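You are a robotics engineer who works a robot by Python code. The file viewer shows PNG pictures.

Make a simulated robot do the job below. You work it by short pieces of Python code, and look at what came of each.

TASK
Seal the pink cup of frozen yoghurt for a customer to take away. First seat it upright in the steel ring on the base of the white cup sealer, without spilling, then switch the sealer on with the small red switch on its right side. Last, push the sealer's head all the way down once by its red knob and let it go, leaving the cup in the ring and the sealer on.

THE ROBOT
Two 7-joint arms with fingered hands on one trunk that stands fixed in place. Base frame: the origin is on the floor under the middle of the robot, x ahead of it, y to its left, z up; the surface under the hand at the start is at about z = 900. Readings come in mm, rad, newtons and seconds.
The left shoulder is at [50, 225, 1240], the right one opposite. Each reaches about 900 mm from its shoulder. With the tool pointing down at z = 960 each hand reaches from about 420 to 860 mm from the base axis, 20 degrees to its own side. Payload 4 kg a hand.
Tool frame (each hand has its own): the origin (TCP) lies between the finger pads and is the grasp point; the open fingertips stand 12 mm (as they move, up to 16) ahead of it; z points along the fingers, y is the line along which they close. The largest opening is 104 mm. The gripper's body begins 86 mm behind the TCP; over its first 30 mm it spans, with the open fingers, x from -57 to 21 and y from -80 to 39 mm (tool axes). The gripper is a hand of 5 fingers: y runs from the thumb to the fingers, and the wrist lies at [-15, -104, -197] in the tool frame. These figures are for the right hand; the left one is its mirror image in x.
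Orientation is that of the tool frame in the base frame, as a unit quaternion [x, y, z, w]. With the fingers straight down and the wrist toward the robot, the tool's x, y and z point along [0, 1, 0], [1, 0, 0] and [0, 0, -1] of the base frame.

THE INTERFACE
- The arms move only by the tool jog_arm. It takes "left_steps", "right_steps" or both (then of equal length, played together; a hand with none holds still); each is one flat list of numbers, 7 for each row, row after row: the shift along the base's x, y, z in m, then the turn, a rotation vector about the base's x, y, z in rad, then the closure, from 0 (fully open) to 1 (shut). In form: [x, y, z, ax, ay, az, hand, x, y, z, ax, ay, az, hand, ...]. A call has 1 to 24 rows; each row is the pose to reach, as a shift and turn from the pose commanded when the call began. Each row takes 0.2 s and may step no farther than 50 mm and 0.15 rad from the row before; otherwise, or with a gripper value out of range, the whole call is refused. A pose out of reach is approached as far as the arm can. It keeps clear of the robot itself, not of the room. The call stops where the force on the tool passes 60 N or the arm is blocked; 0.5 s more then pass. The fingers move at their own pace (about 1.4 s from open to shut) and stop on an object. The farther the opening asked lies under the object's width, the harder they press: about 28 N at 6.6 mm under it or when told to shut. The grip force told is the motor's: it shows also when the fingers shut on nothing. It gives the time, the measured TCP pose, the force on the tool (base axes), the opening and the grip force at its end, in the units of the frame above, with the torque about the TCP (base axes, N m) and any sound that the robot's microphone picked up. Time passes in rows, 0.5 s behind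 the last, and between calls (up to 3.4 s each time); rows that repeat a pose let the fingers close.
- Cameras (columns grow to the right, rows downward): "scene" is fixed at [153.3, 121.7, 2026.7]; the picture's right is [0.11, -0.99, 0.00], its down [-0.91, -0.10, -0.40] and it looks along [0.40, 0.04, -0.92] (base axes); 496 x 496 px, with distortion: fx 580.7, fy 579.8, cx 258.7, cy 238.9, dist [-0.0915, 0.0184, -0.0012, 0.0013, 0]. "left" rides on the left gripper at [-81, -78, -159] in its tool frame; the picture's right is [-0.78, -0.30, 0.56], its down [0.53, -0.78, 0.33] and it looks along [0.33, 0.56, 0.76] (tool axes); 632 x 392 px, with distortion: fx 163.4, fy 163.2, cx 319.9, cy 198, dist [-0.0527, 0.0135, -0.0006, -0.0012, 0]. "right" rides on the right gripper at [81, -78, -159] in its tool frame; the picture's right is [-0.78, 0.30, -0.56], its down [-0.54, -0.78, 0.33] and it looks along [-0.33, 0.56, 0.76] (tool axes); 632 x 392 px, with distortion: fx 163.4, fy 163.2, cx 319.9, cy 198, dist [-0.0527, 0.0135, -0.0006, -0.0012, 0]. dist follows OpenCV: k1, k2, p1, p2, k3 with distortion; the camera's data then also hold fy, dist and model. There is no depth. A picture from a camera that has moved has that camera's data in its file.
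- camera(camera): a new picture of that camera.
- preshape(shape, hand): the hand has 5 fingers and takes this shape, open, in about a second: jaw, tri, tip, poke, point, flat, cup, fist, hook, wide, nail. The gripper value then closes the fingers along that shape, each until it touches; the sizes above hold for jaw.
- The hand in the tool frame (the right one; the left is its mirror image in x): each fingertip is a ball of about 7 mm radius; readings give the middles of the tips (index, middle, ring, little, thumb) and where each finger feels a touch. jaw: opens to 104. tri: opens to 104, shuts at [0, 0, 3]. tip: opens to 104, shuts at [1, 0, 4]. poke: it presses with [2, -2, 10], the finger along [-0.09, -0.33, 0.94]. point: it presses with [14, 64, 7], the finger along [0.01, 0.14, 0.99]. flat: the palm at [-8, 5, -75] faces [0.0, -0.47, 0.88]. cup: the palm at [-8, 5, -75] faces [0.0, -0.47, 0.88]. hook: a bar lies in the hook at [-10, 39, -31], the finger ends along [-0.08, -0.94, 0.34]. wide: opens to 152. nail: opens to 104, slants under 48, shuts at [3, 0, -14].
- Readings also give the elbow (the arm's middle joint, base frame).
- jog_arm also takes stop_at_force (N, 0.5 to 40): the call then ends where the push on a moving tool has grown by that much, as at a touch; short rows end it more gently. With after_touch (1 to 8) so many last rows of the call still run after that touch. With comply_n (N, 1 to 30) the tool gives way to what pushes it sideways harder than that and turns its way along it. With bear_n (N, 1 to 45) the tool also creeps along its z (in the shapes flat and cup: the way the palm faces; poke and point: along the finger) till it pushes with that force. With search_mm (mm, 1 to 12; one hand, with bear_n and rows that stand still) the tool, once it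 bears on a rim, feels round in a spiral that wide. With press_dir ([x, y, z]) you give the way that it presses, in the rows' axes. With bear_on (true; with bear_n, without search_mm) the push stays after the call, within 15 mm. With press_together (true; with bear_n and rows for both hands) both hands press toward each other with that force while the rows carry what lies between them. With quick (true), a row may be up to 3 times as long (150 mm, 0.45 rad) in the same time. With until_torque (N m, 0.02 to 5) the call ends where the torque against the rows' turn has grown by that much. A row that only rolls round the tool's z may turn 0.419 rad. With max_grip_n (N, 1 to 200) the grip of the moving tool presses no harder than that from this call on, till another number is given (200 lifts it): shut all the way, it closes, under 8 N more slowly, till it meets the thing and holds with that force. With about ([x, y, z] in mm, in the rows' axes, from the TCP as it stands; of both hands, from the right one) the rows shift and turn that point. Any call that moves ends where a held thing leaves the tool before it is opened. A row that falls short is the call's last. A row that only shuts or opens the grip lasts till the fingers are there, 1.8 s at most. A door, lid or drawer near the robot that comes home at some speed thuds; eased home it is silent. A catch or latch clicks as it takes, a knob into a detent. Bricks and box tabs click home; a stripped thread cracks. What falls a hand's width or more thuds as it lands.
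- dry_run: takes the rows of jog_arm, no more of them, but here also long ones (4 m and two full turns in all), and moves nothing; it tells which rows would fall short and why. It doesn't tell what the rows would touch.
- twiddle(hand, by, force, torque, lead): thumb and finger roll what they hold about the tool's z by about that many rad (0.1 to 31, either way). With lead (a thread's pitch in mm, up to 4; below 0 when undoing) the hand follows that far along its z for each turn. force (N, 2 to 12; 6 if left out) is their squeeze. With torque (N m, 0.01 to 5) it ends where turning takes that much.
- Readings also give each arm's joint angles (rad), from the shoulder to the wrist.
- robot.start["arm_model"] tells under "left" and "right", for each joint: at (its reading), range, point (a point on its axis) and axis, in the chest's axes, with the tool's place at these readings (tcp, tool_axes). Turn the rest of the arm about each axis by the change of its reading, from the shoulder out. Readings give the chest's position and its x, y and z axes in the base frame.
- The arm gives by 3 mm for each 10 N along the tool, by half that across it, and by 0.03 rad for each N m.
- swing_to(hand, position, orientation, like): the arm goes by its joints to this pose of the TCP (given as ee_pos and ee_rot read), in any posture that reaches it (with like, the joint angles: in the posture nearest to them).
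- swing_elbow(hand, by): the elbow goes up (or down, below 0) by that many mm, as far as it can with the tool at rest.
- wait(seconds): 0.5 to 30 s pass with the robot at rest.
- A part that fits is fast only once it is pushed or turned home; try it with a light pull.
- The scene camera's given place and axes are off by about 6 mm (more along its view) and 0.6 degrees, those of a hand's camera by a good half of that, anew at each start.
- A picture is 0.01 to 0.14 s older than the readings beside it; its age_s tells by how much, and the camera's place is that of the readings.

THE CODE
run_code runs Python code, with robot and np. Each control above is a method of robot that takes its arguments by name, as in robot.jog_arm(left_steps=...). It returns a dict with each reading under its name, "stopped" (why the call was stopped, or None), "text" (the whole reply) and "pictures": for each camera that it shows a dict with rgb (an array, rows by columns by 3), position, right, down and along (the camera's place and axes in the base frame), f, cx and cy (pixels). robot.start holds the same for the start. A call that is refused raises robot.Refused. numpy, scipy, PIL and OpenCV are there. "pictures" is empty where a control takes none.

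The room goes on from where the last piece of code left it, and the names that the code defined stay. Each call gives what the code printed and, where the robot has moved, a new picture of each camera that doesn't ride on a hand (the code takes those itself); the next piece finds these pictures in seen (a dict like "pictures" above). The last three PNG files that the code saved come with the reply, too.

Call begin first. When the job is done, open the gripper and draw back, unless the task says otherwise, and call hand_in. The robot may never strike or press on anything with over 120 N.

Request:
begin()

```text
The code runs in /workdir/runs/start0.
time: 0.0
left_ee_pos: [357.8, 339.3, 1439.0]
left_ee_rot: [0.542, 0.84, 0.0, -0.001]
left_force: [0.2, 0.1, -0.2]
left_torque: [0.0, -0.01, 0.04]
left_grip_width: 103.4
left_grasp_force: 0.2
left_shape: jaw
left_fingertips: [[-5.9, 58.1, 3.0], [11.0, 60.0, 4.2], [28.1, 59.8, -0.3], [42.5, 56.4, -19.2], [0.1, -58.6, 2.3]]
left_joint angles: [0.168, 2.274, 0.679, 1.798, -1.138, 1.684, -2.201]
left_elbow: [26.7, 484.2, 1478.5]
right_ee_pos: [461.8, 0.2, 1455.6]
right_ee_rot: [0.543, 0.84, 0.002, 0.001]
right_force: [-0.1, 0.6, 0.7]
right_torque: [-0.02, 0.02, -0.02]
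right_grip_width: 103.7
right_grasp_force: 0.1
right_shape: jaw
right_fingertips: [[5.9, 58.2, 2.7], [-11.0, 58.6, 4.0], [-27.7, 59.2, 0.2], [-43.0, 57.8, -18.7], [0.2, -59.0, 2.0]]
right_joint angles: [2.454, 0.356, -1.531, 1.379, -1.215, 1.534, -2.428]
right_elbow: [261.4, -327.4, 1500.2]
chest position: [-0.7, 0.1, 1239.9]
chest axes: [[1.0, 0.0, 0.0], [0.0, 1.0, 0.0], [0.0, 0.0, 1.0]]
at 0 s; pictures: scene
```

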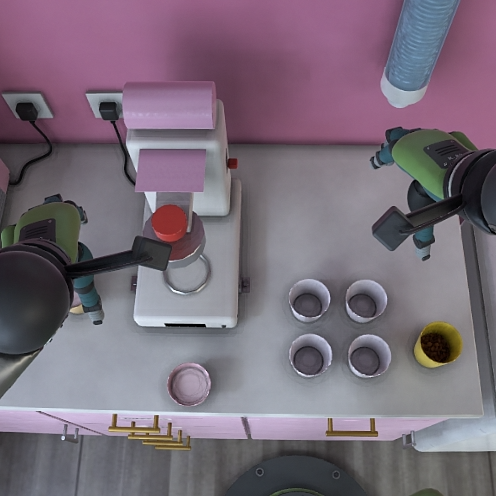

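```python
from PIL import Image
import cv2, json
print(robot.start.keys())
print(robot.start["arm_model"])
def save(p,name,scale=2,crop=None):
    im=Image.fromarray(p['rgb'])
    if crop: im=im.crop(crop)
    im=im.resize((int(im.width*scale),int(im.height*scale)),Image.BICUBIC)
    im.save(name)
s=robot.start['pictures']['scene']
print({k:v for k,v in s.items() if k!='rgb'})
save(s,'scene.png',2.5)
L=robot.camera(camera='left');R=robot.camera(camera='right')
print(L['text'])
save(L['pictures']['left'],'l.png',2);save(R['pictures']['right'],'r.png',2)
print({k:v for k,v in L['pictures']['left'].items() if k!='rgb'})
```

```text
dict_keys(['stopped', 'text', 'time', 'left_ee_pos', 'left_ee_rot', 'left_force', 'left_torque', 'left_grip_width', 'left_grasp_force', 'left_shape', 'left_fingertips', 'left_joint angles', 'left_elbow', 'right_ee_pos', 'right_ee_rot', 'right_force', 'right_torque', 'right_grip_width', 'right_grasp_force', 'right_shape', 'right_fingertips', 'right_joint angles', 'right_elbow', 'chest position', 'chest axes', 'pictures', 'arm_model'])
{'left': {'at': [0.16703, 2.27486, 0.67963, 1.79717, -1.13865, 1.68442, -2.20016], 'range': [[-1.15192, 2.96706], [-0.40143, 2.56563], [-2.56563, 2.56563], [0.03491, 2.51327], [-2.86234, 2.86234], [-2.00713, 2.00713], [-3.00197, 3.00197]], 'point': [[50.0, 155.0, 0.0], [50.0, 225.0, 0.0], [38.7, 305.0, 67.0], [26.1, 483.7, 235.4], [100.4, 436.8, 297.4], [256.1, 309.4, 396.8], [286.3, 323.0, 352.9]], 'axis': [[0.0, -1.0, 0.0], [0.9861, 0.0, 0.1662], [0.1076, -0.7623, -0.6383], [0.7183, 0.5035, -0.4802], [-0.694, 0.5675, -0.443], [0.3457, 0.8025, 0.4863], [-0.5487, -0.2475, 0.7985]], 'slides': [False, False, False, False, False, False, False], 'tcp': [357.5, 338.7, 199.6], 'tool_axes': [[-0.4118, 0.9113, -0.0005], [0.9113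, 0.4118, 0.0002], [0.0004, -0.0004, -1.0]]}, 'right': {'at': [2.45428, 0.35552, -1.53135, 1.37898, -1.21388, 1.53362, -2.4274], 'range': [[-1.15192, 2.96706], [-0.40143, 2.56563], [-2.56563, 2.56563], [0.03491, 2.51327], [-2.86234, 2.86234], [-2.00713, 2.00713], [-3.00197, 3.00197]], 'point': [[50.0, -155.0, 0.0], [50.0, -225.0, 0.0], [112.5, -261.6, 76.1], [262.0, -328.1, 259.5], [304.7, -248.4, 317.6], [372.0, -57.0, 413.4], [402.3, -43.3, 369.6]], 'axis': [[0.0, -1.0, 0.0], [0.7729, 0.0, -0.6345], [0.5948, -0.3481, 0.7246], [-0.781, -0.037, 0.6234], [0.3002, 0.8531, 0.4267], [-0.786, 0.4747, -0.3962], [0.5513, 0.248, -0.7966]], 'slides': [False, False, False, False, False, False, False], 'tcp': [461.7, -0.2, 216.5], 'tool_axes': [[-0.4105, 0.9119, -0.0002], [0.9118, 0.4105, 0.0033], [0.0031, 0.0011, -1.0]]}}
{'position': array([ 153.3,  121.7, 2026.7]), 'right': array([ 0.1109, -0.9938,  0.    ]), 'down': array([-0.9094, -0.1015, -0.4033]), 'along': array([ 0.4008,  0.0447, -0.9151]), 'f': 580.7, 'cx': 258.7, 'cy': 238.9, 'fy': 579.8, 'dist': array([-0.0915,  0.0184, -0.0012,  0.0013,  0.    ]), 'model': 'radial', 'age_s': 0.035}
taken
{'position': array([ 318.9,  232.2, 1598.8]), 'right': array([ 0.0514, -0.8293, -0.5565]), 'down': array([-0.9282,  0.166 , -0.3331]), 'along': array([ 0.3686,  0.5337, -0.7612]), 'f': 163.4, 'cx': 319.9, 'cy': 198.0, 'fy': 163.2, 'dist': array([-0.0527,  0.0135, -0.0006, -0.0012,  0.    ]), 'model': 'radial', 'age_s': 0.043}
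at 0 s; pictures: scene.png, l.png, r.png
```

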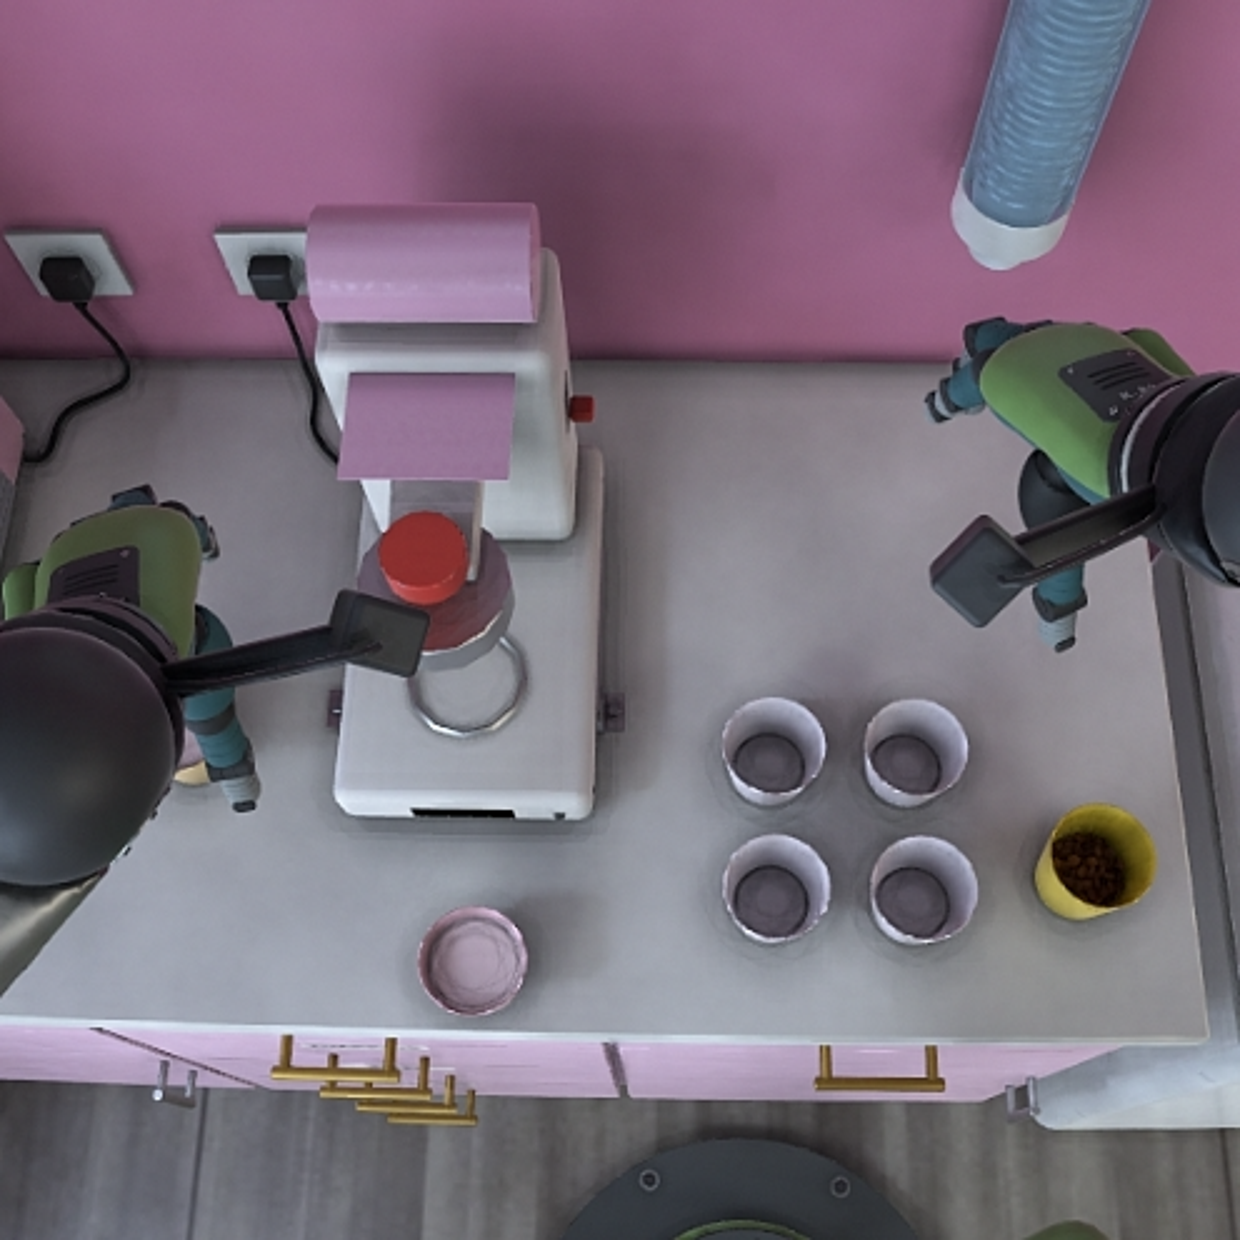

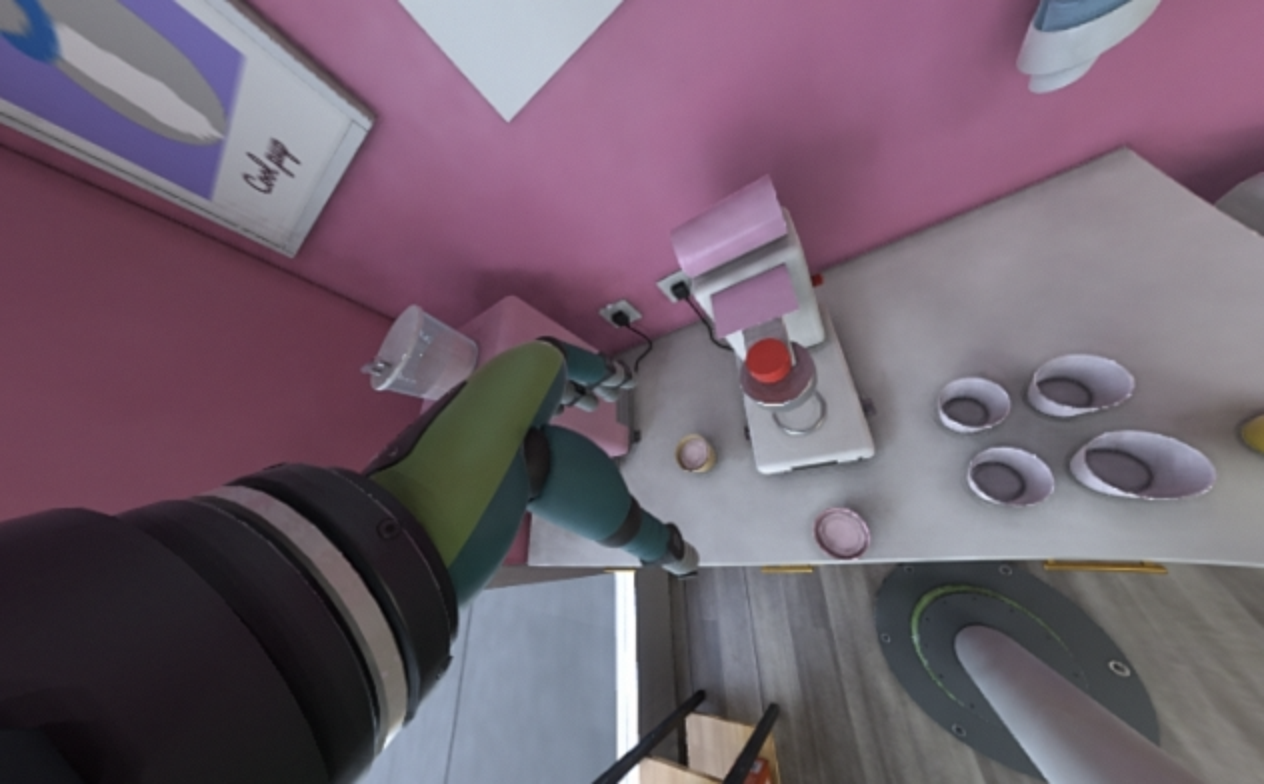

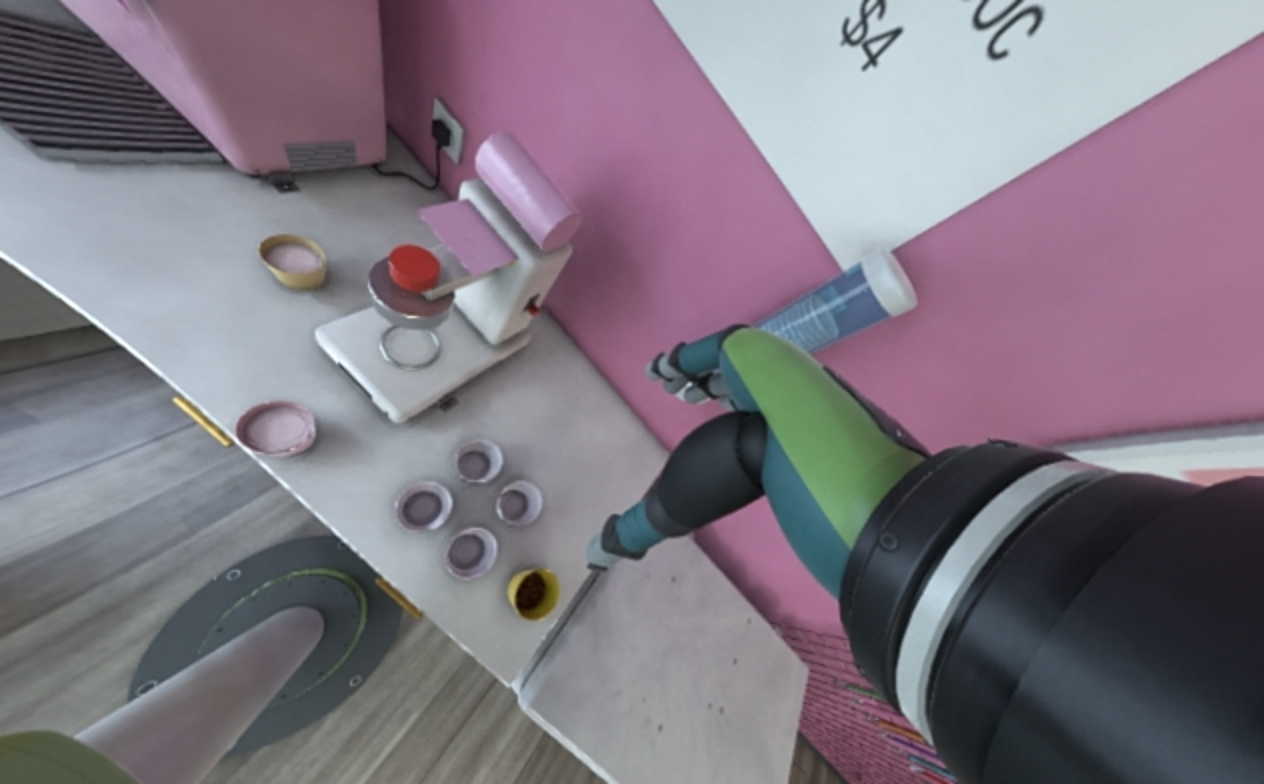

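```python
from scipy.spatial.transform import Rotation as Rot
def K(p): return np.array([[p['f'],0,p['cx']],[0,p.get('fy',p['f']),p['cy']],[0,0,1.]])
def RM(p): return np.array([p['right'],p['down'],p['along']],float)
def ray(p,u,v):
    x=cv2.undistortPointsIter(np.array([[[u,v]]],float),K(p),np.array(p['dist'],float),None,None,(cv2.TERM_CRITERIA_COUNT|cv2.TERM_CRITERIA_EPS,100,1e-9))[0,0]
    d=RM(p).T@np.array([x[0],x[1],1.]); return np.array(p['position'],float),d/np.linalg.norm(d)
def onz(p,u,v,z):
    o,d=ray(p,u,v); return o+d*(z-o[2])/d[2]
def proj(p,P):
    P=np.atleast_2d(np.array(P,float))
    c=(P-p['position'])@RM(p).T
    uv,_=cv2.projectPoints(c.reshape(-1,1,3),np.zeros(3),np.zeros(3),K(p),np.array(p['dist'],float))
    return uv.reshape(-1,2)
def tri(*obs):
    A=np.zeros((3,3));b=np.zeros(3);rs=[]
    for p,u,v in obs:
        o,d=ray(p,u,v);M=np.eye(3)-np.outer(d,d);A+=M;b+=M@o;rs.append((o,M))
    X=np.linalg.solve(A,b)
    return X.round(1),[round(float(np.linalg.norm(M@(X-o))),1) for o,M in rs]
S0=s;L0=L['pictures']['left'];R0=R['pictures']['right']
def crop(p,name,box,scale=6,step=10):
    from PIL import ImageDraw
    im=Image.fromarray(p['rgb']).crop(box)
    im=im.resize((int(im.width*scale),int(im.height*scale)),Image.BICUBIC)
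    d=ImageDraw.Draw(im)
    for x in range((box[0]//step+1)*step,box[2],step):
        X=(x-box[0]+0.5)*scale; d.line([X,0,X,8],fill=(255,255,0)); d.text((X-8,9),str(x),fill=(255,255,0))
    for y in range((box[1]//step+1)*step,box[3],step):
        Y=(y-box[1]+0.5)*scale; d.line([0,Y,8,Y],fill=(255,255,0)); d.text((10,Y-5),str(y),fill=(255,255,0))
    im.save(name)
crop(S0,'a.png',(110,70,280,420),4)
crop(L0,'b.png',(320,80,460,290),6)
crop(R0,'c.png',(110,55,300,240),6)
print('knob',tri((S0,169,220),(L0,384,178),(R0,207,131)))
print('cup',tri((S0,189,384),(L0,421,266),(R0,138,213)))
print('ring',tri((S0,186.5,272),(L0,399,205),(R0,205,173)))
print('switch',tri((S0,233,163),(L0,408,140),(R0,267,155)))
```

```text
knob (array([ 522.1,  304.3, 1222.2]), [2.4, 2.3, 1.5])
cup (array([317.9, 268. , 989.7]), [5.3, 2.7, 3.2])
ring (array([523.1, 305.8, 992.8]), [4.7, 3.7, 1.2])
switch (array([ 704.3,  236.9, 1103.5]), [5.9, 4.0, 2.4])
at 0 s; pictures: a.png, b.png, c.png
```

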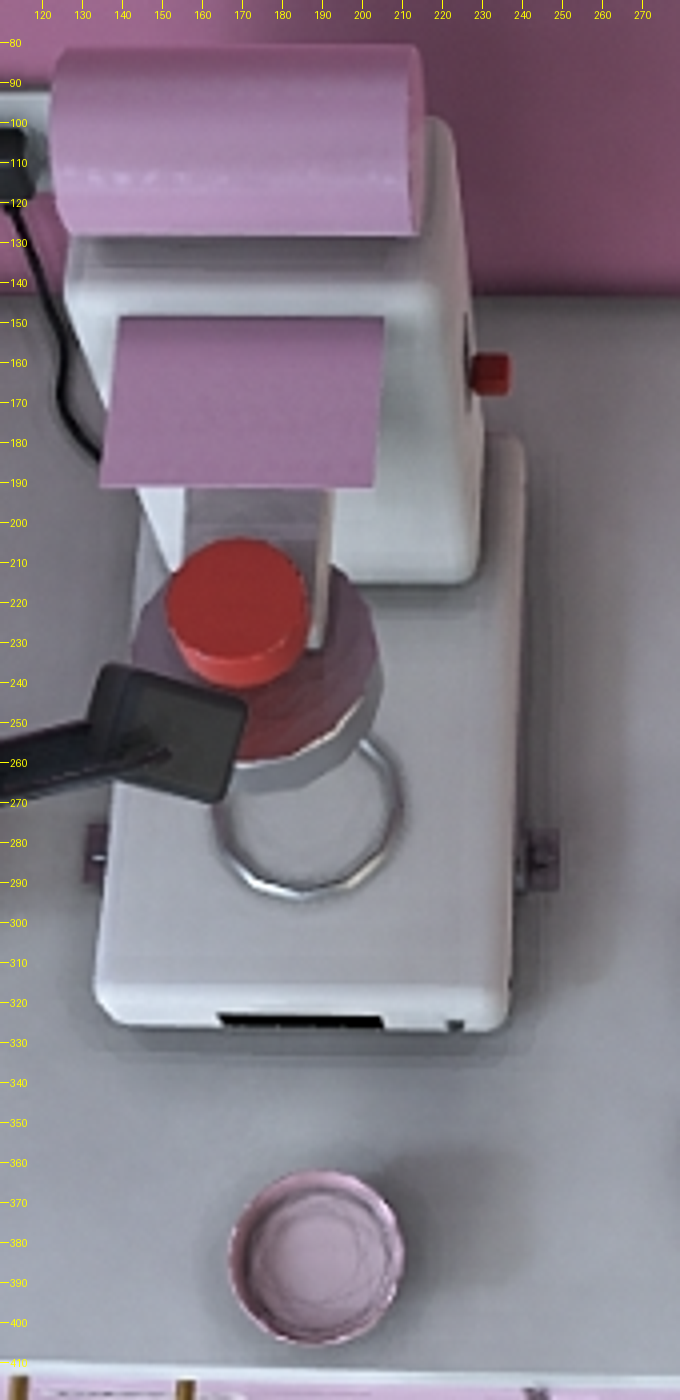

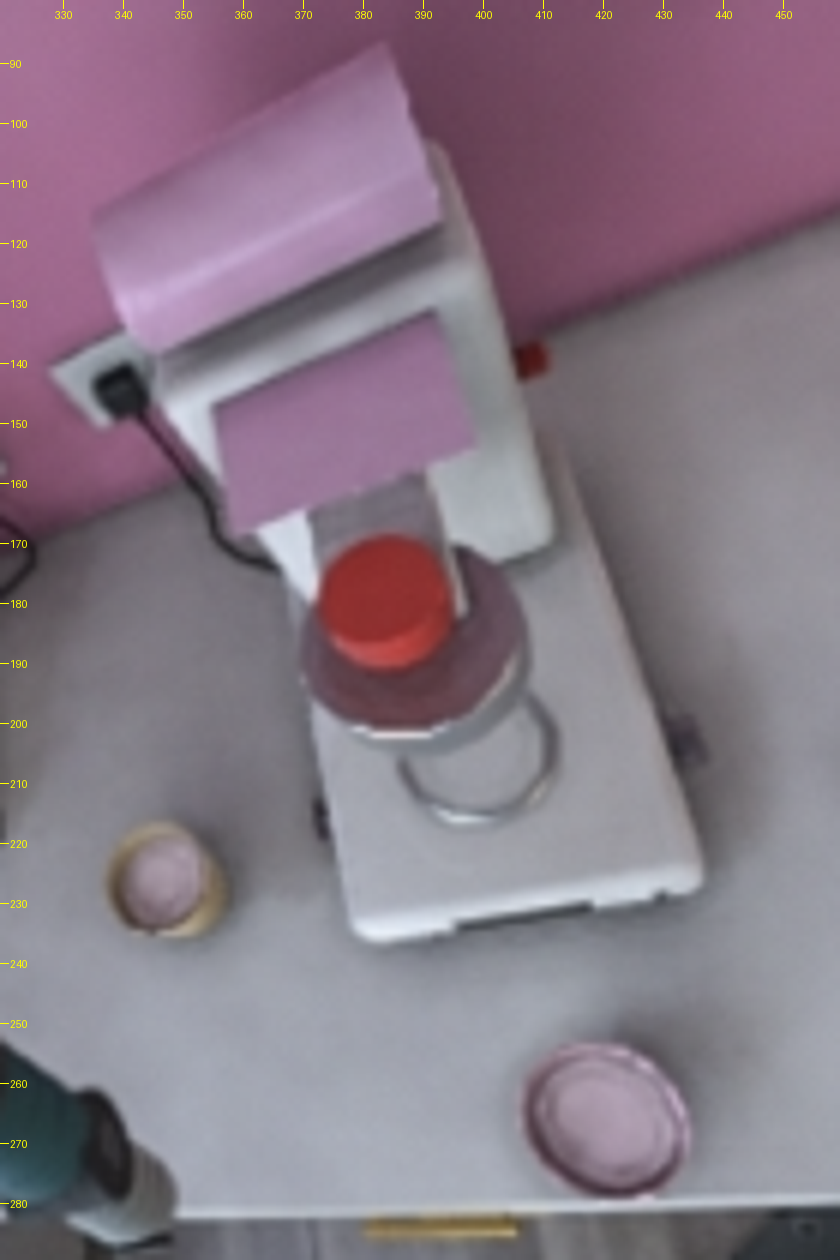

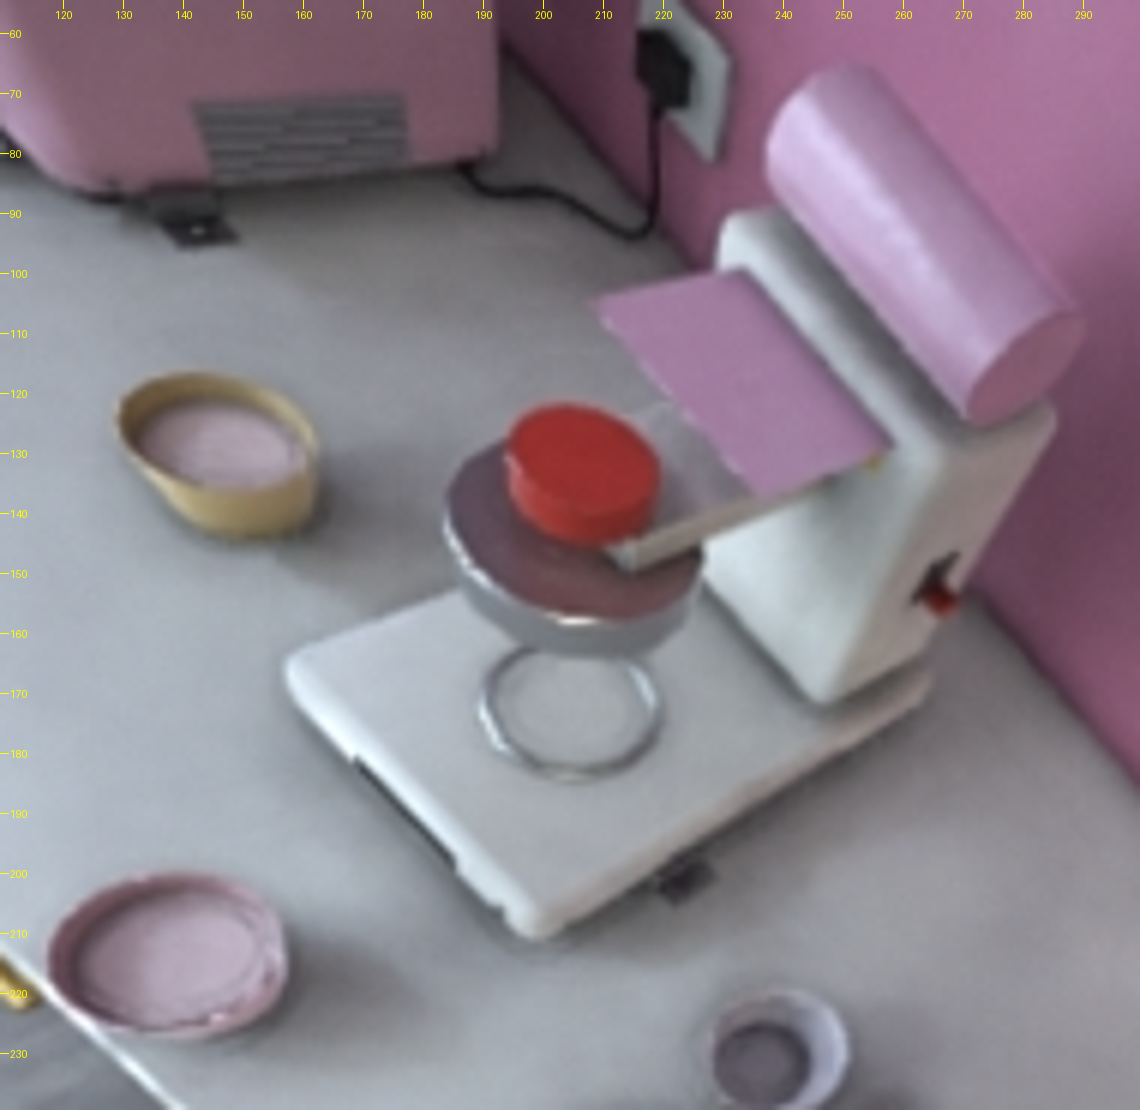

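```python
print('bracket',tri((S0,245,284.5),(L0,434,203),(R0,223,201)))
print('base FR',tri((S0,236,316),(L0,436,224),(R0,198,207)))
print('base FL',tri((S0,134,316),(L0,378,232),(R0,157.5,165)))
print('tan',tri((L0,347,226),(R0,146,126)))
for n,a,b,c in [('w1',(309.5,299),(487,202),(240,230)),('w2',(366.5,299),(541,192),(260,251)),('w3',(310.5,354),(505,238),(212,252)),('w4',(369.5,354.5),(571,232),(236,276))]:
    print(n,tri((S0,*a),(L0,*b),(R0,*c)))
print('yellow',tri((S0,441,342),(R0,267,296)))
print('corner',tri((S0,483,415),(R0,257,342)))
for uv in [(0,407),(250,412),(483,415),(250,144),(20,143)]:
    print(uv,onz(S0,*uv,900).round())
for uv in [(167,384),(210.5,384),(189,362),(189,406)]:
    print('rim',onz(S0,*uv,990).round())
for uv in [(162.5,271),(210.5,271),(186,294)]:
    print('ring',onz(S0,*uv,993).round())
print('film',tri((S0,135,191),(L0,358,168),(R0,208,105)),tri((S0,203,191),(L0,399,154),(R0,236,137)))
print('dispenser',tri((S0,400,100),(L0,527,40)))
```

```text
bracket (array([526. , 197.2, 950.2]), [7.1, 4.4, 2.9])
base FR (array([ 441.9,  204.1, 1006.8]), [8.7, 6.1, 2.8])
base FL (array([428.1, 388.5, 988.9]), [3.5, 5.4, 2.5])
tan (array([ 459.7,  503.6, 1017.1]), [2.1, 2.1])
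w1 (array([503.5,  69.1, 970.7]), [6.0, 1.8, 5.1])
w2 (array([514.6, -38.4, 968.4]), [6.8, 1.4, 6.3])
w3 (array([396.1,  60.6, 979.5]), [7.0, 1.5, 5.5])
w4 (array([408.2, -49.8, 966.4]), [5.7, 0.9, 5.1])
yellow (array([ 443.1, -180. ,  965.6]), [8.6, 8.6])
corner (array([ 334. , -301.1,  859.7]), [2.2, 2.2])
(0, 407) [239. 633. 900.]
(250, 412) [289. 153. 900.]
(483, 415) [ 329. -289.  900.]
(250, 144) [881. 223. 900.]
(20, 143) [828. 758. 900.]
rim [310. 303. 990.]
rim [319. 226. 990.]
rim [353. 270. 990.]
rim [276. 258. 990.]
ring [519. 347. 993.]
ring [529. 256. 993.]
ring [479. 295. 993.]
film (array([ 559.2,  363.1, 1237.2]), [3.1, 3.4, 0.7]) (array([ 568.6,  259.3, 1237.8]), [4.8, 3.8, 1.5])
dispenser (array([ 870.8,  -68. , 1127. ]), [4.7, 4.7])
at 0 s; pictures: none, as the robot has not moved
```

```python
st=dict(robot.start)
cmd={}
for h in('left','right'):
    cmd[h]=[np.array(st[h+'_ee_pos'],float),Rot.from_quat(st[h+'_ee_rot']),0.0]
def upd(r):
    for k,v in r.items():
        if k!='pictures': st[k]=v
def pose(h): return np.array(st[h+'_ee_pos'],float),Rot.from_quat(st[h+'_ee_rot'])
def side(phi,t,roll=0,hand='right'):
    phi,t=np.radians(phi),np.radians(t)
    z=np.array([np.cos(t)*np.cos(phi),np.cos(t)*np.sin(phi),-np.sin(t)])
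    x=np.array([np.sin(t)*np.cos(phi),np.sin(t)*np.sin(phi),np.cos(t)])
    if hand=='left': x=-x
    y=np.cross(z,x)
    return Rot.from_matrix(np.array([x,y,z]).T)*Rot.from_rotvec([0,0,np.radians(roll)])
def rows(h,P,Rr=None,g=None,step=40,astep=0.12,smooth=False):
    p0,r0=pose(h)
    if Rr is None: Rr=r0
    if g is None: g=cmd[h][2]
    d=np.array(P,float)-p0; rv=(Rr*r0.inv()).as_rotvec()
    n=max(1,int(np.ceil(max(np.linalg.norm(d)/step,np.linalg.norm(rv)/astep))))
    return [list(d*(i/n)/1000)+list(rv*(i/n))+[g] for i in range(1,n+1)]
def brief(r,h):
    print(h,'t',r.get('time'),'pos',r[h+'_ee_pos'],'rot',r[h+'_ee_rot'],'F',r[h+'_force'],'T',r[h+'_torque'],'w',r[h+'_grip_width'],'gf',r[h+'_grasp_force'],'elbow',r[h+'_elbow'],'stopped',r['stopped'])
    keys=('time','left_','right_','chest')
    for l in r['text'].split('\n'):
        if not l.startswith(keys) or ('touch' in l and l.startswith(h)): print('   |',l)
def move(h,P,Rr=None,g=None,step=40,astep=0.12,**kw):
    if Rr is None: Rr=pose(h)[1]
    if g is not None: cmd[h][2]=g
    for it in range(6):
        rw=rows(h,P,Rr,None,step,astep)
        r=robot.jog_arm(**{h+'_steps':[float(x) for row in rw[:24] for x in row]},**kw); upd(r)
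        if r['stopped'] or len(rw)<=24: break
    brief(r,h); return r
def dry(h,*wps):
    p0,r0=pose(h); rw=[]
    for P,Rr in wps:
        rw+=list((np.array(P,float)-p0)/1000)+list((Rr*r0.inv()).as_rotvec())+[cmd[h][2]]
    r=robot.dry_run(**{h+'_steps':[float(x) for x in rw]}); print(r['text']); return r
def cam(h): return robot.camera(camera=h)['pictures'][h]
for phi in (70,90):
  G=side(phi,20)
  print(phi);dry('right',([380,80,1200],G),([318,150,1050],G),([318,268,950],G),([318,268,1070],G),([523,306,1070],G))
```

```text
70
right hand would fall short: row 1, 2, 3, 4 (row 1: joint 4 at its end (1 is at the shoulder); short by 35.0 mm and 0.175 rad; another posture of the arm reaches the last pose)
right fingertips at the last pose, as now bent (base frame): [[579.0, 290.0, 1075.0], [578.0, 285.0, 1059.0], [575.0, 276.0, 1045.0], [565.0, 256.0, 1037.0], [468.0, 327.0, 1070.0]]
90
every row is in reach
right fingertips at the last pose, as now bent (base frame): [[581.0, 311.0, 1075.0], [582.0, 306.0, 1059.0], [582.0, 296.0, 1045.0], [580.0, 273.0, 1037.0], [464.0, 307.0, 1070.0]]
at 0 s; pictures: scene
```

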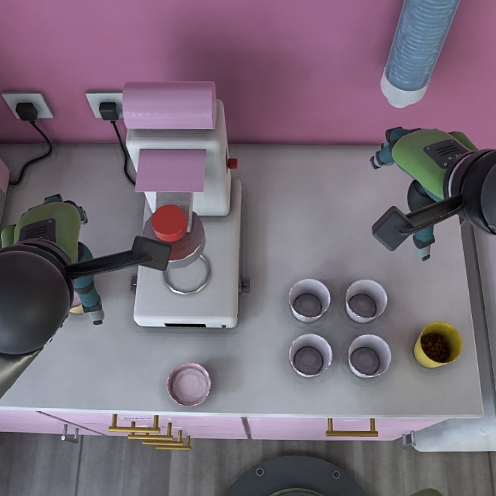

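```python
G=side(90,20)
r=move('right',[420,130,1200],G)
print(st['right_joint angles'])
R1=cam('right');save(R1,'r.png',2)
```

```text
right t 2.7 pos [418.9, 129.5, 1198.6] rot [0.579, 0.581, 0.404, -0.405] F [-0.1, -0.6, 0.2] T [-0.02, 0.0, -0.01] w 103.7 gf 0.1 elbow [356.3, -388.3, 1264.7] stopped None
   | right joints allow a turn about the tool's z of: [6.283, -0.175]
[1.644, 0.545, -1.592, 2.309, -2.749, 0.888, -0.412]
at 3 s; pictures: scene, r.png
```

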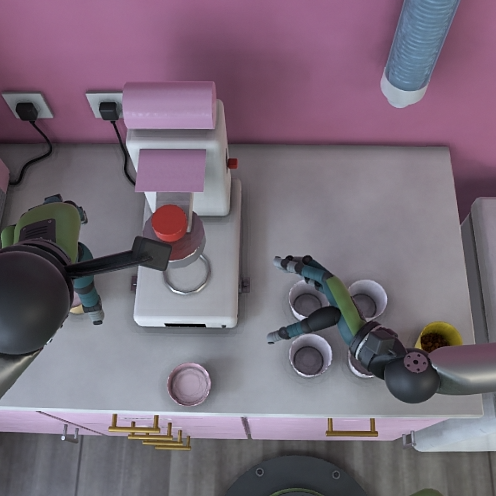

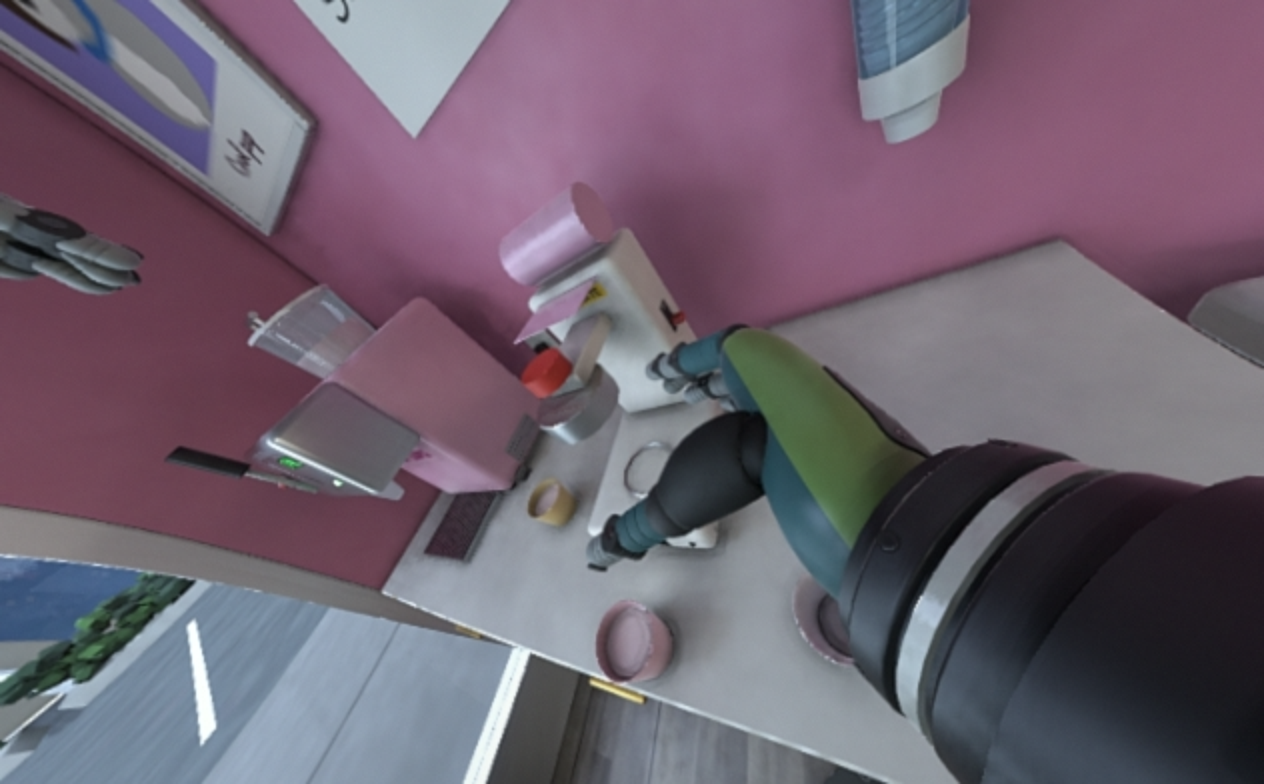

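```python
r=move('right',[330,190,1090],G)
R2=cam('right');save(R2,'r.png',2)
crop(R2,'a.png',(220,80,380,330),5)
```

```text
right t 4.0 pos [382.9, 153.7, 1156.7] rot [0.578, 0.581, 0.405, -0.405] F [0.2, 0.0, -1.2] T [-0.05, -0.01, -0.01] w 103.7 gf 0.0 elbow [328.0, -320.6, 1047.5] stopped None
   | right hand out of reach, approached as far as the arm can: row 2 (row 2: joint 5 at its end (1 is at the shoulder); short by 14.0 mm and 0.0 rad)
   | right joints allow a turn about the tool's z of: [3.142, 0.0]
at 4 s; pictures: scene, r.png, a.png
```

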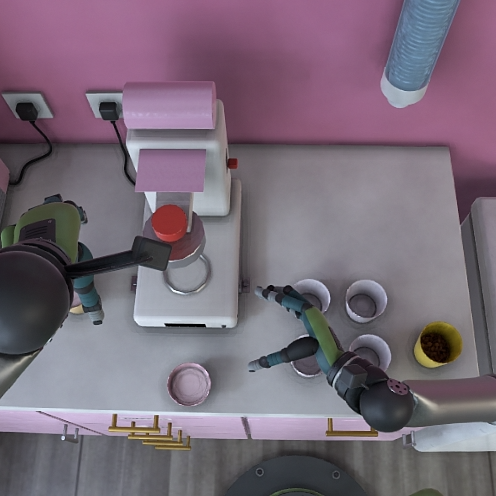

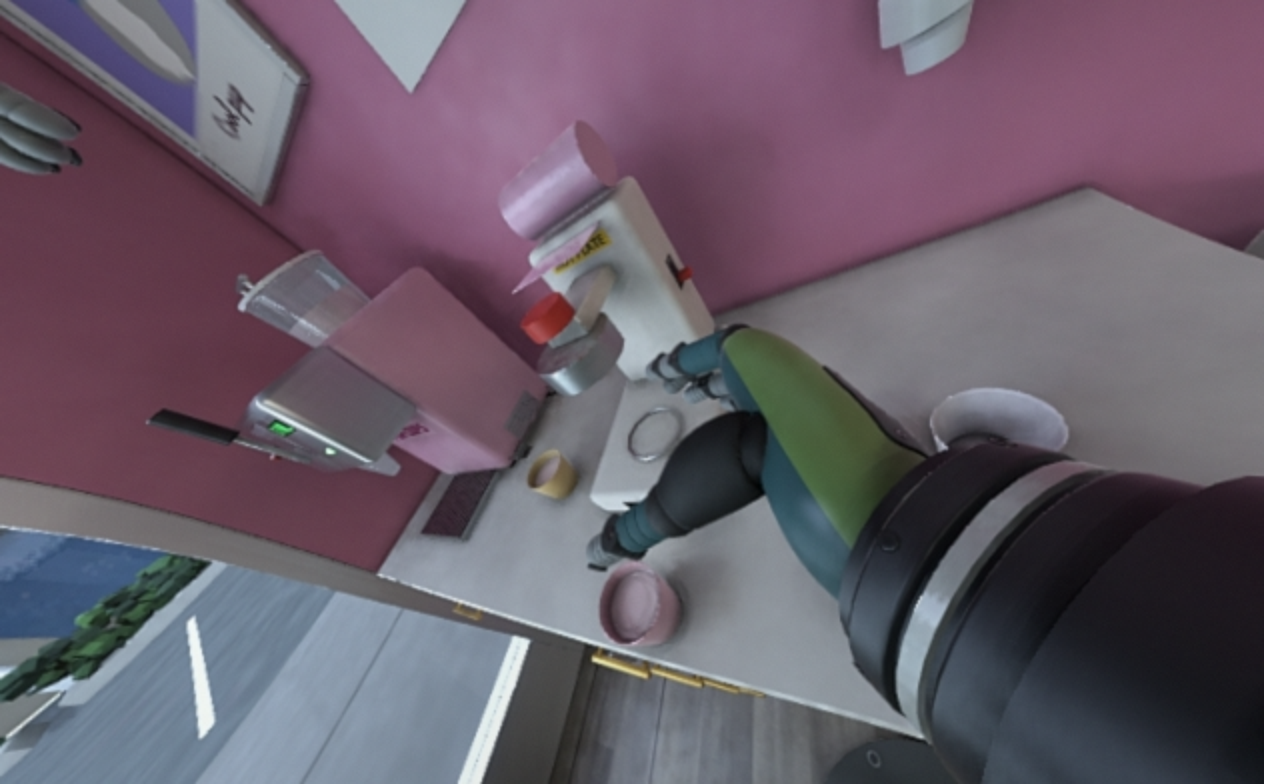

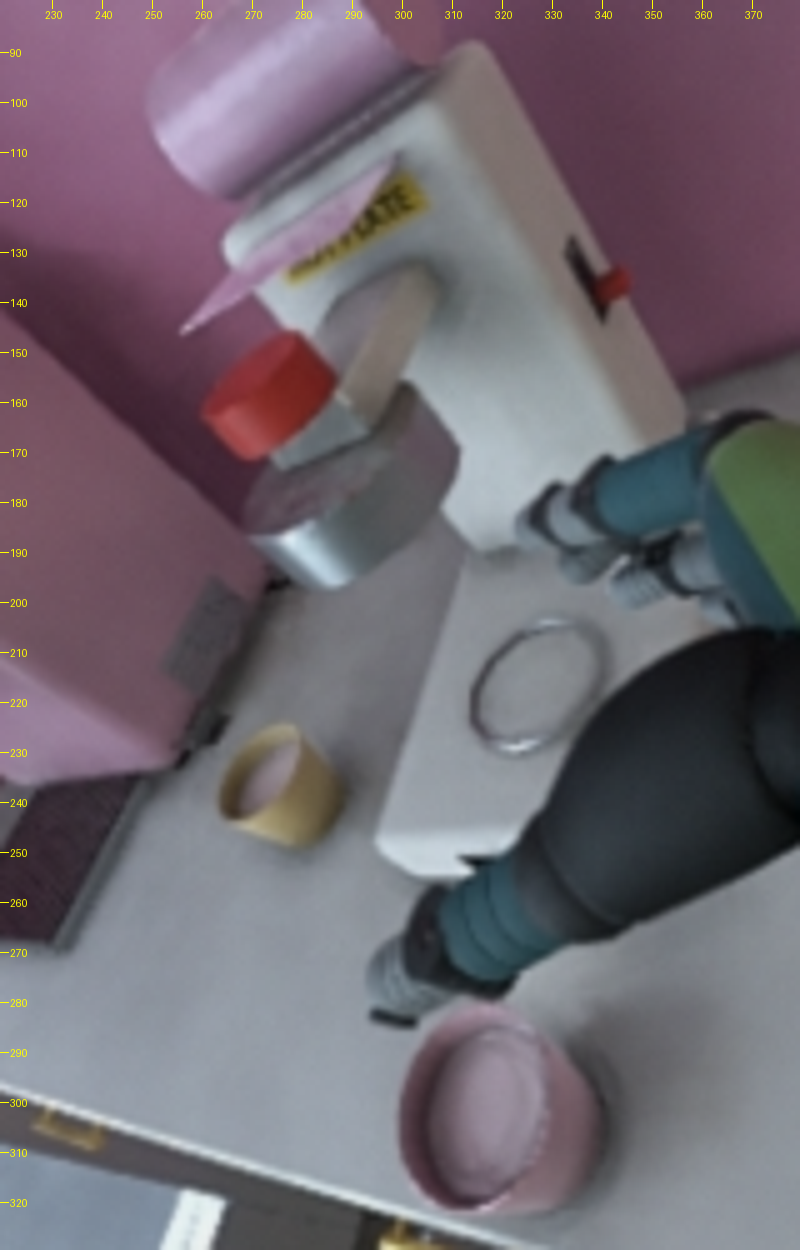

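```python
from scipy.optimize import least_squares
AM=robot.start['arm_model'];CH=np.array([0,0,1240.])
def fk(h,q):
    m=AM[h];Rm=np.eye(3);t=np.zeros(3);pts=[]
    for i in range(7):
        p=np.array(m['point'][i]);a=np.array(m['axis'][i]);a=a/np.linalg.norm(a)
        pts.append(Rm@p+t+CH)
        Ri=Rot.from_rotvec(a*(q[i]-m['at'][i])).as_matrix()
        t=t+Rm@(p-Ri@p);Rm=Rm@Ri
    return Rm@np.array(m['tcp'])+t+CH,Rot.from_matrix(Rm@np.array(m['tool_axes']).T),np.array(pts)
print(st['right_joint angles']);p,rr,pts=fk('right',st['right_joint angles']);print(p,rr.as_quat(),pts.round())
def ik(h,P,Rr,q0,ez=None):
    lo,hi=np.array(AM[h]['range']).T
    def f(q):
        p,r,pts=fk(h,q)
        e=list((p-P)/10)+list((r*Rr.inv()).as_rotvec()*50)
        if ez is not None: e.append((pts[3][2]-ez)/200)
        return np.array(e+list((q-q0)*0.01))
    o=least_squares(f,np.clip(q0,lo+1e-3,hi-1e-3),bounds=(lo,hi),max_nfev=60)
    p,r,pts=fk(h,o.x)
    return o.x,np.linalg.norm(p-P),(r*Rr.inv()).magnitude(),pts
qa=np.array([1.644,0.545,-1.592,2.309,-2.749,0.888,-0.412]);qb=qa.copy();qb[4]+=np.pi;qb[5]*=-1;qb[6]+=np.pi
for phi,t in[(90,20),(90,30),(75,25),(105,25)]:
  for P in([318,268,965],[523,306,1060]):
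    for q0 in(qa,qb):
      for ez in (1100,1250):
        q,e,a,pts=ik('right',np.array(P,float),side(phi,t),q0,ez)
        print(phi,t,P,q.round(2),round(e,1),round(a,3),pts[3].round(),pts[5].round())
```

```text
[0.935, 0.33, -1.138, 2.354, -2.854, 1.19, -0.977]
[ 384.15746594  153.03989999 1155.72552627] [ 0.57939774  0.58045777  0.40424704 -0.40490908] [[  50. -155. 1240.]
 [  50. -225. 1240.]
 [ 130. -259. 1181.]
 [ 326. -321. 1047.]
 [ 323. -225. 1095.]
 [ 280.  -37. 1210.]
 [ 313.    4. 1195.]]
90 20 [318, 268, 965] [ 1.93 -0.4  -2.14  2.05 -2.86  1.28  0.47] 63.9 0.154 [ 350.  -73. 1340.] [ 197.  108. 1109.]
90 20 [318, 268, 965] [ 1.93 -0.4  -2.14  2.05 -2.86  1.28  0.48] 64.0 0.153 [ 349.  -73. 1341.] [ 197.  107. 1109.]
90 20 [318, 268, 965] [ 1.14  0.01 -1.98  1.97 -0.34 -1.18  3.  ] 0.0 0.0 [ 364. -209. 1086.] [ 214.   78. 1018.]
90 20 [318, 268, 965] [ 1.14  0.01 -1.98  1.97 -0.33 -1.18  3.  ] 0.4 0.001 [ 365. -209. 1086.] [ 214.   78. 1019.]
90 20 [523, 306, 1060] [ 0.7  -0.15 -0.92  1.52 -2.86  0.76 -1.56] 8.3 0.024 [ 281. -156.  986.] [ 430.  109. 1116.]
90 20 [523, 306, 1060] [ 0.75 -0.13 -0.97  1.52 -2.86  0.75 -1.48] 8.5 0.024 [ 293. -165.  994.] [ 431.  110. 1117.]
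90 20 [523, 306, 1060] [ 1.15  0.02 -1.48  1.53  0.13 -0.67  2.44] 0.0 0.0 [ 371. -211. 1100.] [ 418.  116. 1113.]
90 20 [523, 306, 1060] [ 1.48 -0.01 -1.83  1.53  0.02 -0.65  3.  ] 0.1 0.0 [ 398. -202. 1202.] [ 419.  116. 1114.]
90 30 [318, 268, 965] [ 1.87 -0.4  -2.19  2.01 -2.86  1.22  0.35] 28.5 0.072 [ 355.  -73. 1322.] [ 206.  108. 1090.]
90 30 [318, 268, 965] [ 1.87 -0.4  -2.19  2.02 -2.86  1.22  0.36] 28.6 0.072 [ 355.  -73. 1323.] [ 206.  108. 1090.]
90 30 [318, 268, 965] [ 1.18 -0.03 -1.92  2.   -0.11 -1.25  2.8 ] 0.0 0.0 [ 370. -197. 1100.] [ 213.   90. 1051.]
90 30 [318, 268, 965] [ 1.35 -0.1  -2.04  2.   -0.05 -1.26  3.  ] 0.2 0.0 [ 386. -173. 1154.] [ 214.   90. 1051.]
90 30 [523, 306, 1060] [ 1.15 -0.03 -1.38  1.53 -2.81  0.84 -1.02] 0.0 0.0 [ 370. -196. 1100.] [ 419.  128. 1146.]
90 30 [523, 306, 1060] [ 1.62 -0.06 -1.9   1.53 -2.82  0.67 -0.32] 0.0 0.0 [ 398. -185. 1250.] [ 419.  128. 1146.]
90 30 [523, 306, 1060] [ 1.15 -0.03 -1.38  1.53  0.33 -0.84  2.12] 0.0 0.0 [ 370. -196. 1100.] [ 418.  128. 1146.]
90 30 [523, 306, 1060] [ 1.62 -0.06 -1.9   1.53  0.32 -0.67  2.82] 0.0 0.0 [ 398. -185. 1250.] [ 418.  128. 1146.]
75 25 [318, 268, 965] [ 1.69 -0.4  -2.17  2.   -2.86  1.53  0.39] 25.5 0.051 [ 365.  -73. 1267.] [ 179.  115. 1068.]
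75 25 [318, 268, 965] [ 1.69 -0.4  -2.17  2.   -2.86  1.53  0.4 ] 25.7 0.051 [ 365.  -73. 1268.] [ 179.  114. 1069.]
75 25 [318, 268, 965] [ 1.13 -0.16 -1.99  1.95 -0.18 -1.57  3.  ] 0.0 0.0 [ 356. -151. 1086.] [ 169.  116. 1035.]
75 25 [318, 268, 965] [ 1.13 -0.16 -1.98  1.95 -0.18 -1.57  3.  ] 0.4 0.001 [ 357. -151. 1087.] [ 169.  116. 1035.]
75 25 [523, 306, 1060] [ 1.72 -0.2  -2.03  1.56 -2.86  0.98  0.09] 0.8 0.003 [ 387. -139. 1282.] [ 374.  155. 1131.]
75 25 [523, 306, 1060] [ 1.74 -0.2  -2.05  1.56 -2.86  0.97  0.11] 0.2 0.001 [ 386. -137. 1286.] [ 374.  154. 1130.]
75 25 [523, 306, 1060] [ 1.15 -0.09 -1.48  1.56  0.04 -1.08  2.53] 0.0 0.0 [ 367. -175. 1100.] [ 374.  154. 1130.]
75 25 [523, 306, 1060] [ 1.54 -0.13 -1.86  1.56  0.21 -1.03  3.  ] 0.1 0.0 [ 395. -162. 1224.] [ 374.  154. 1130.]
105 25 [318, 268, 965] [-0.26 -0.4  -0.67  1.96 -2.84  1.   -2.65] 0.1 0.0 [-16. -77. 929.] [ 265.   62. 1035.]
105 25 [318, 268, 965] [-0.26 -0.4  -0.67  1.96 -2.84  1.   -2.65] 0.2 0.0 [-16. -77. 929.] [ 265.   62. 1035.]
105 25 [318, 268, 965] [ 1.18  0.11 -1.9   1.96 -0.19 -0.81  2.77] 0.0 0.0 [ 371. -244. 1100.] [ 265.   62. 1035.]
105 25 [318, 268, 965] [ 1.33  0.05 -2.03  1.96 -0.24 -0.85  3.  ] 0.2 0.0 [ 388. -223. 1148.] [ 265.   62. 1035.]
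105 25 [523, 306, 1060] [ 1.15  0.02 -1.36  1.42 -2.39  0.49 -1.46] 0.0 0.0 [ 371. -214. 1100.] [ 470.  100. 1130.]
105 25 [523, 306, 1060] [ 1.54  0.01 -1.85  1.42 -2.86  0.26 -0.46] 0.1 0.0 [ 400. -209. 1222.] [ 470.  100. 1130.]
105 25 [523, 306, 1060] [ 1.15  0.02 -1.36  1.42  0.75 -0.5   1.69] 0.0 0.0 [ 371. -214. 1100.] [ 470.  100. 1130.]
105 25 [523, 306, 1060] [ 1.61 -0.02 -1.95  1.42  0.06 -0.25  3.  ] 0.0 0.0 [ 400. -201. 1246.] [ 470.  100. 1130.]
at 4 s; pictures: none, as the robot has not moved
```

```python
crop(R2,'a.png',(285,265,355,335),12,5)
crop(R2,'b.png',(295,185,355,245),12,5)
crop(R1,'c.png',(285,285,355,355),12,5)
print('knob',tri((L0,383.5,178),(R0,206.5,130),(R2,269,157)))
print('ring',tri((L0,398.5,205),(R0,204.7,172.5),(R2,327.5,217)))
print('cup',tri((L0,420.5,266),(R0,138,213.5),(R2,314.5,301),(R1,310.5,320.5)))
print('switch',tri((L0,409,139.5),(R0,266.5,155),(R2,343.5,136),(R1,340.5,158.5)))
```

```text
knob (array([ 531.4,  315.3, 1202.3]), [4.0, 5.2, 2.5])
ring (array([534. , 316.9, 961.8]), [1.6, 5.3, 3.9])
cup (array([318.6, 274. , 965.7]), [2.7, 4.8, 2.7, 0.4])
switch (array([ 711.7,  236.8, 1095.3]), [1.8, 6.8, 4.0, 4.0])
at 4 s; pictures: a.png, b.png, c.png
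```

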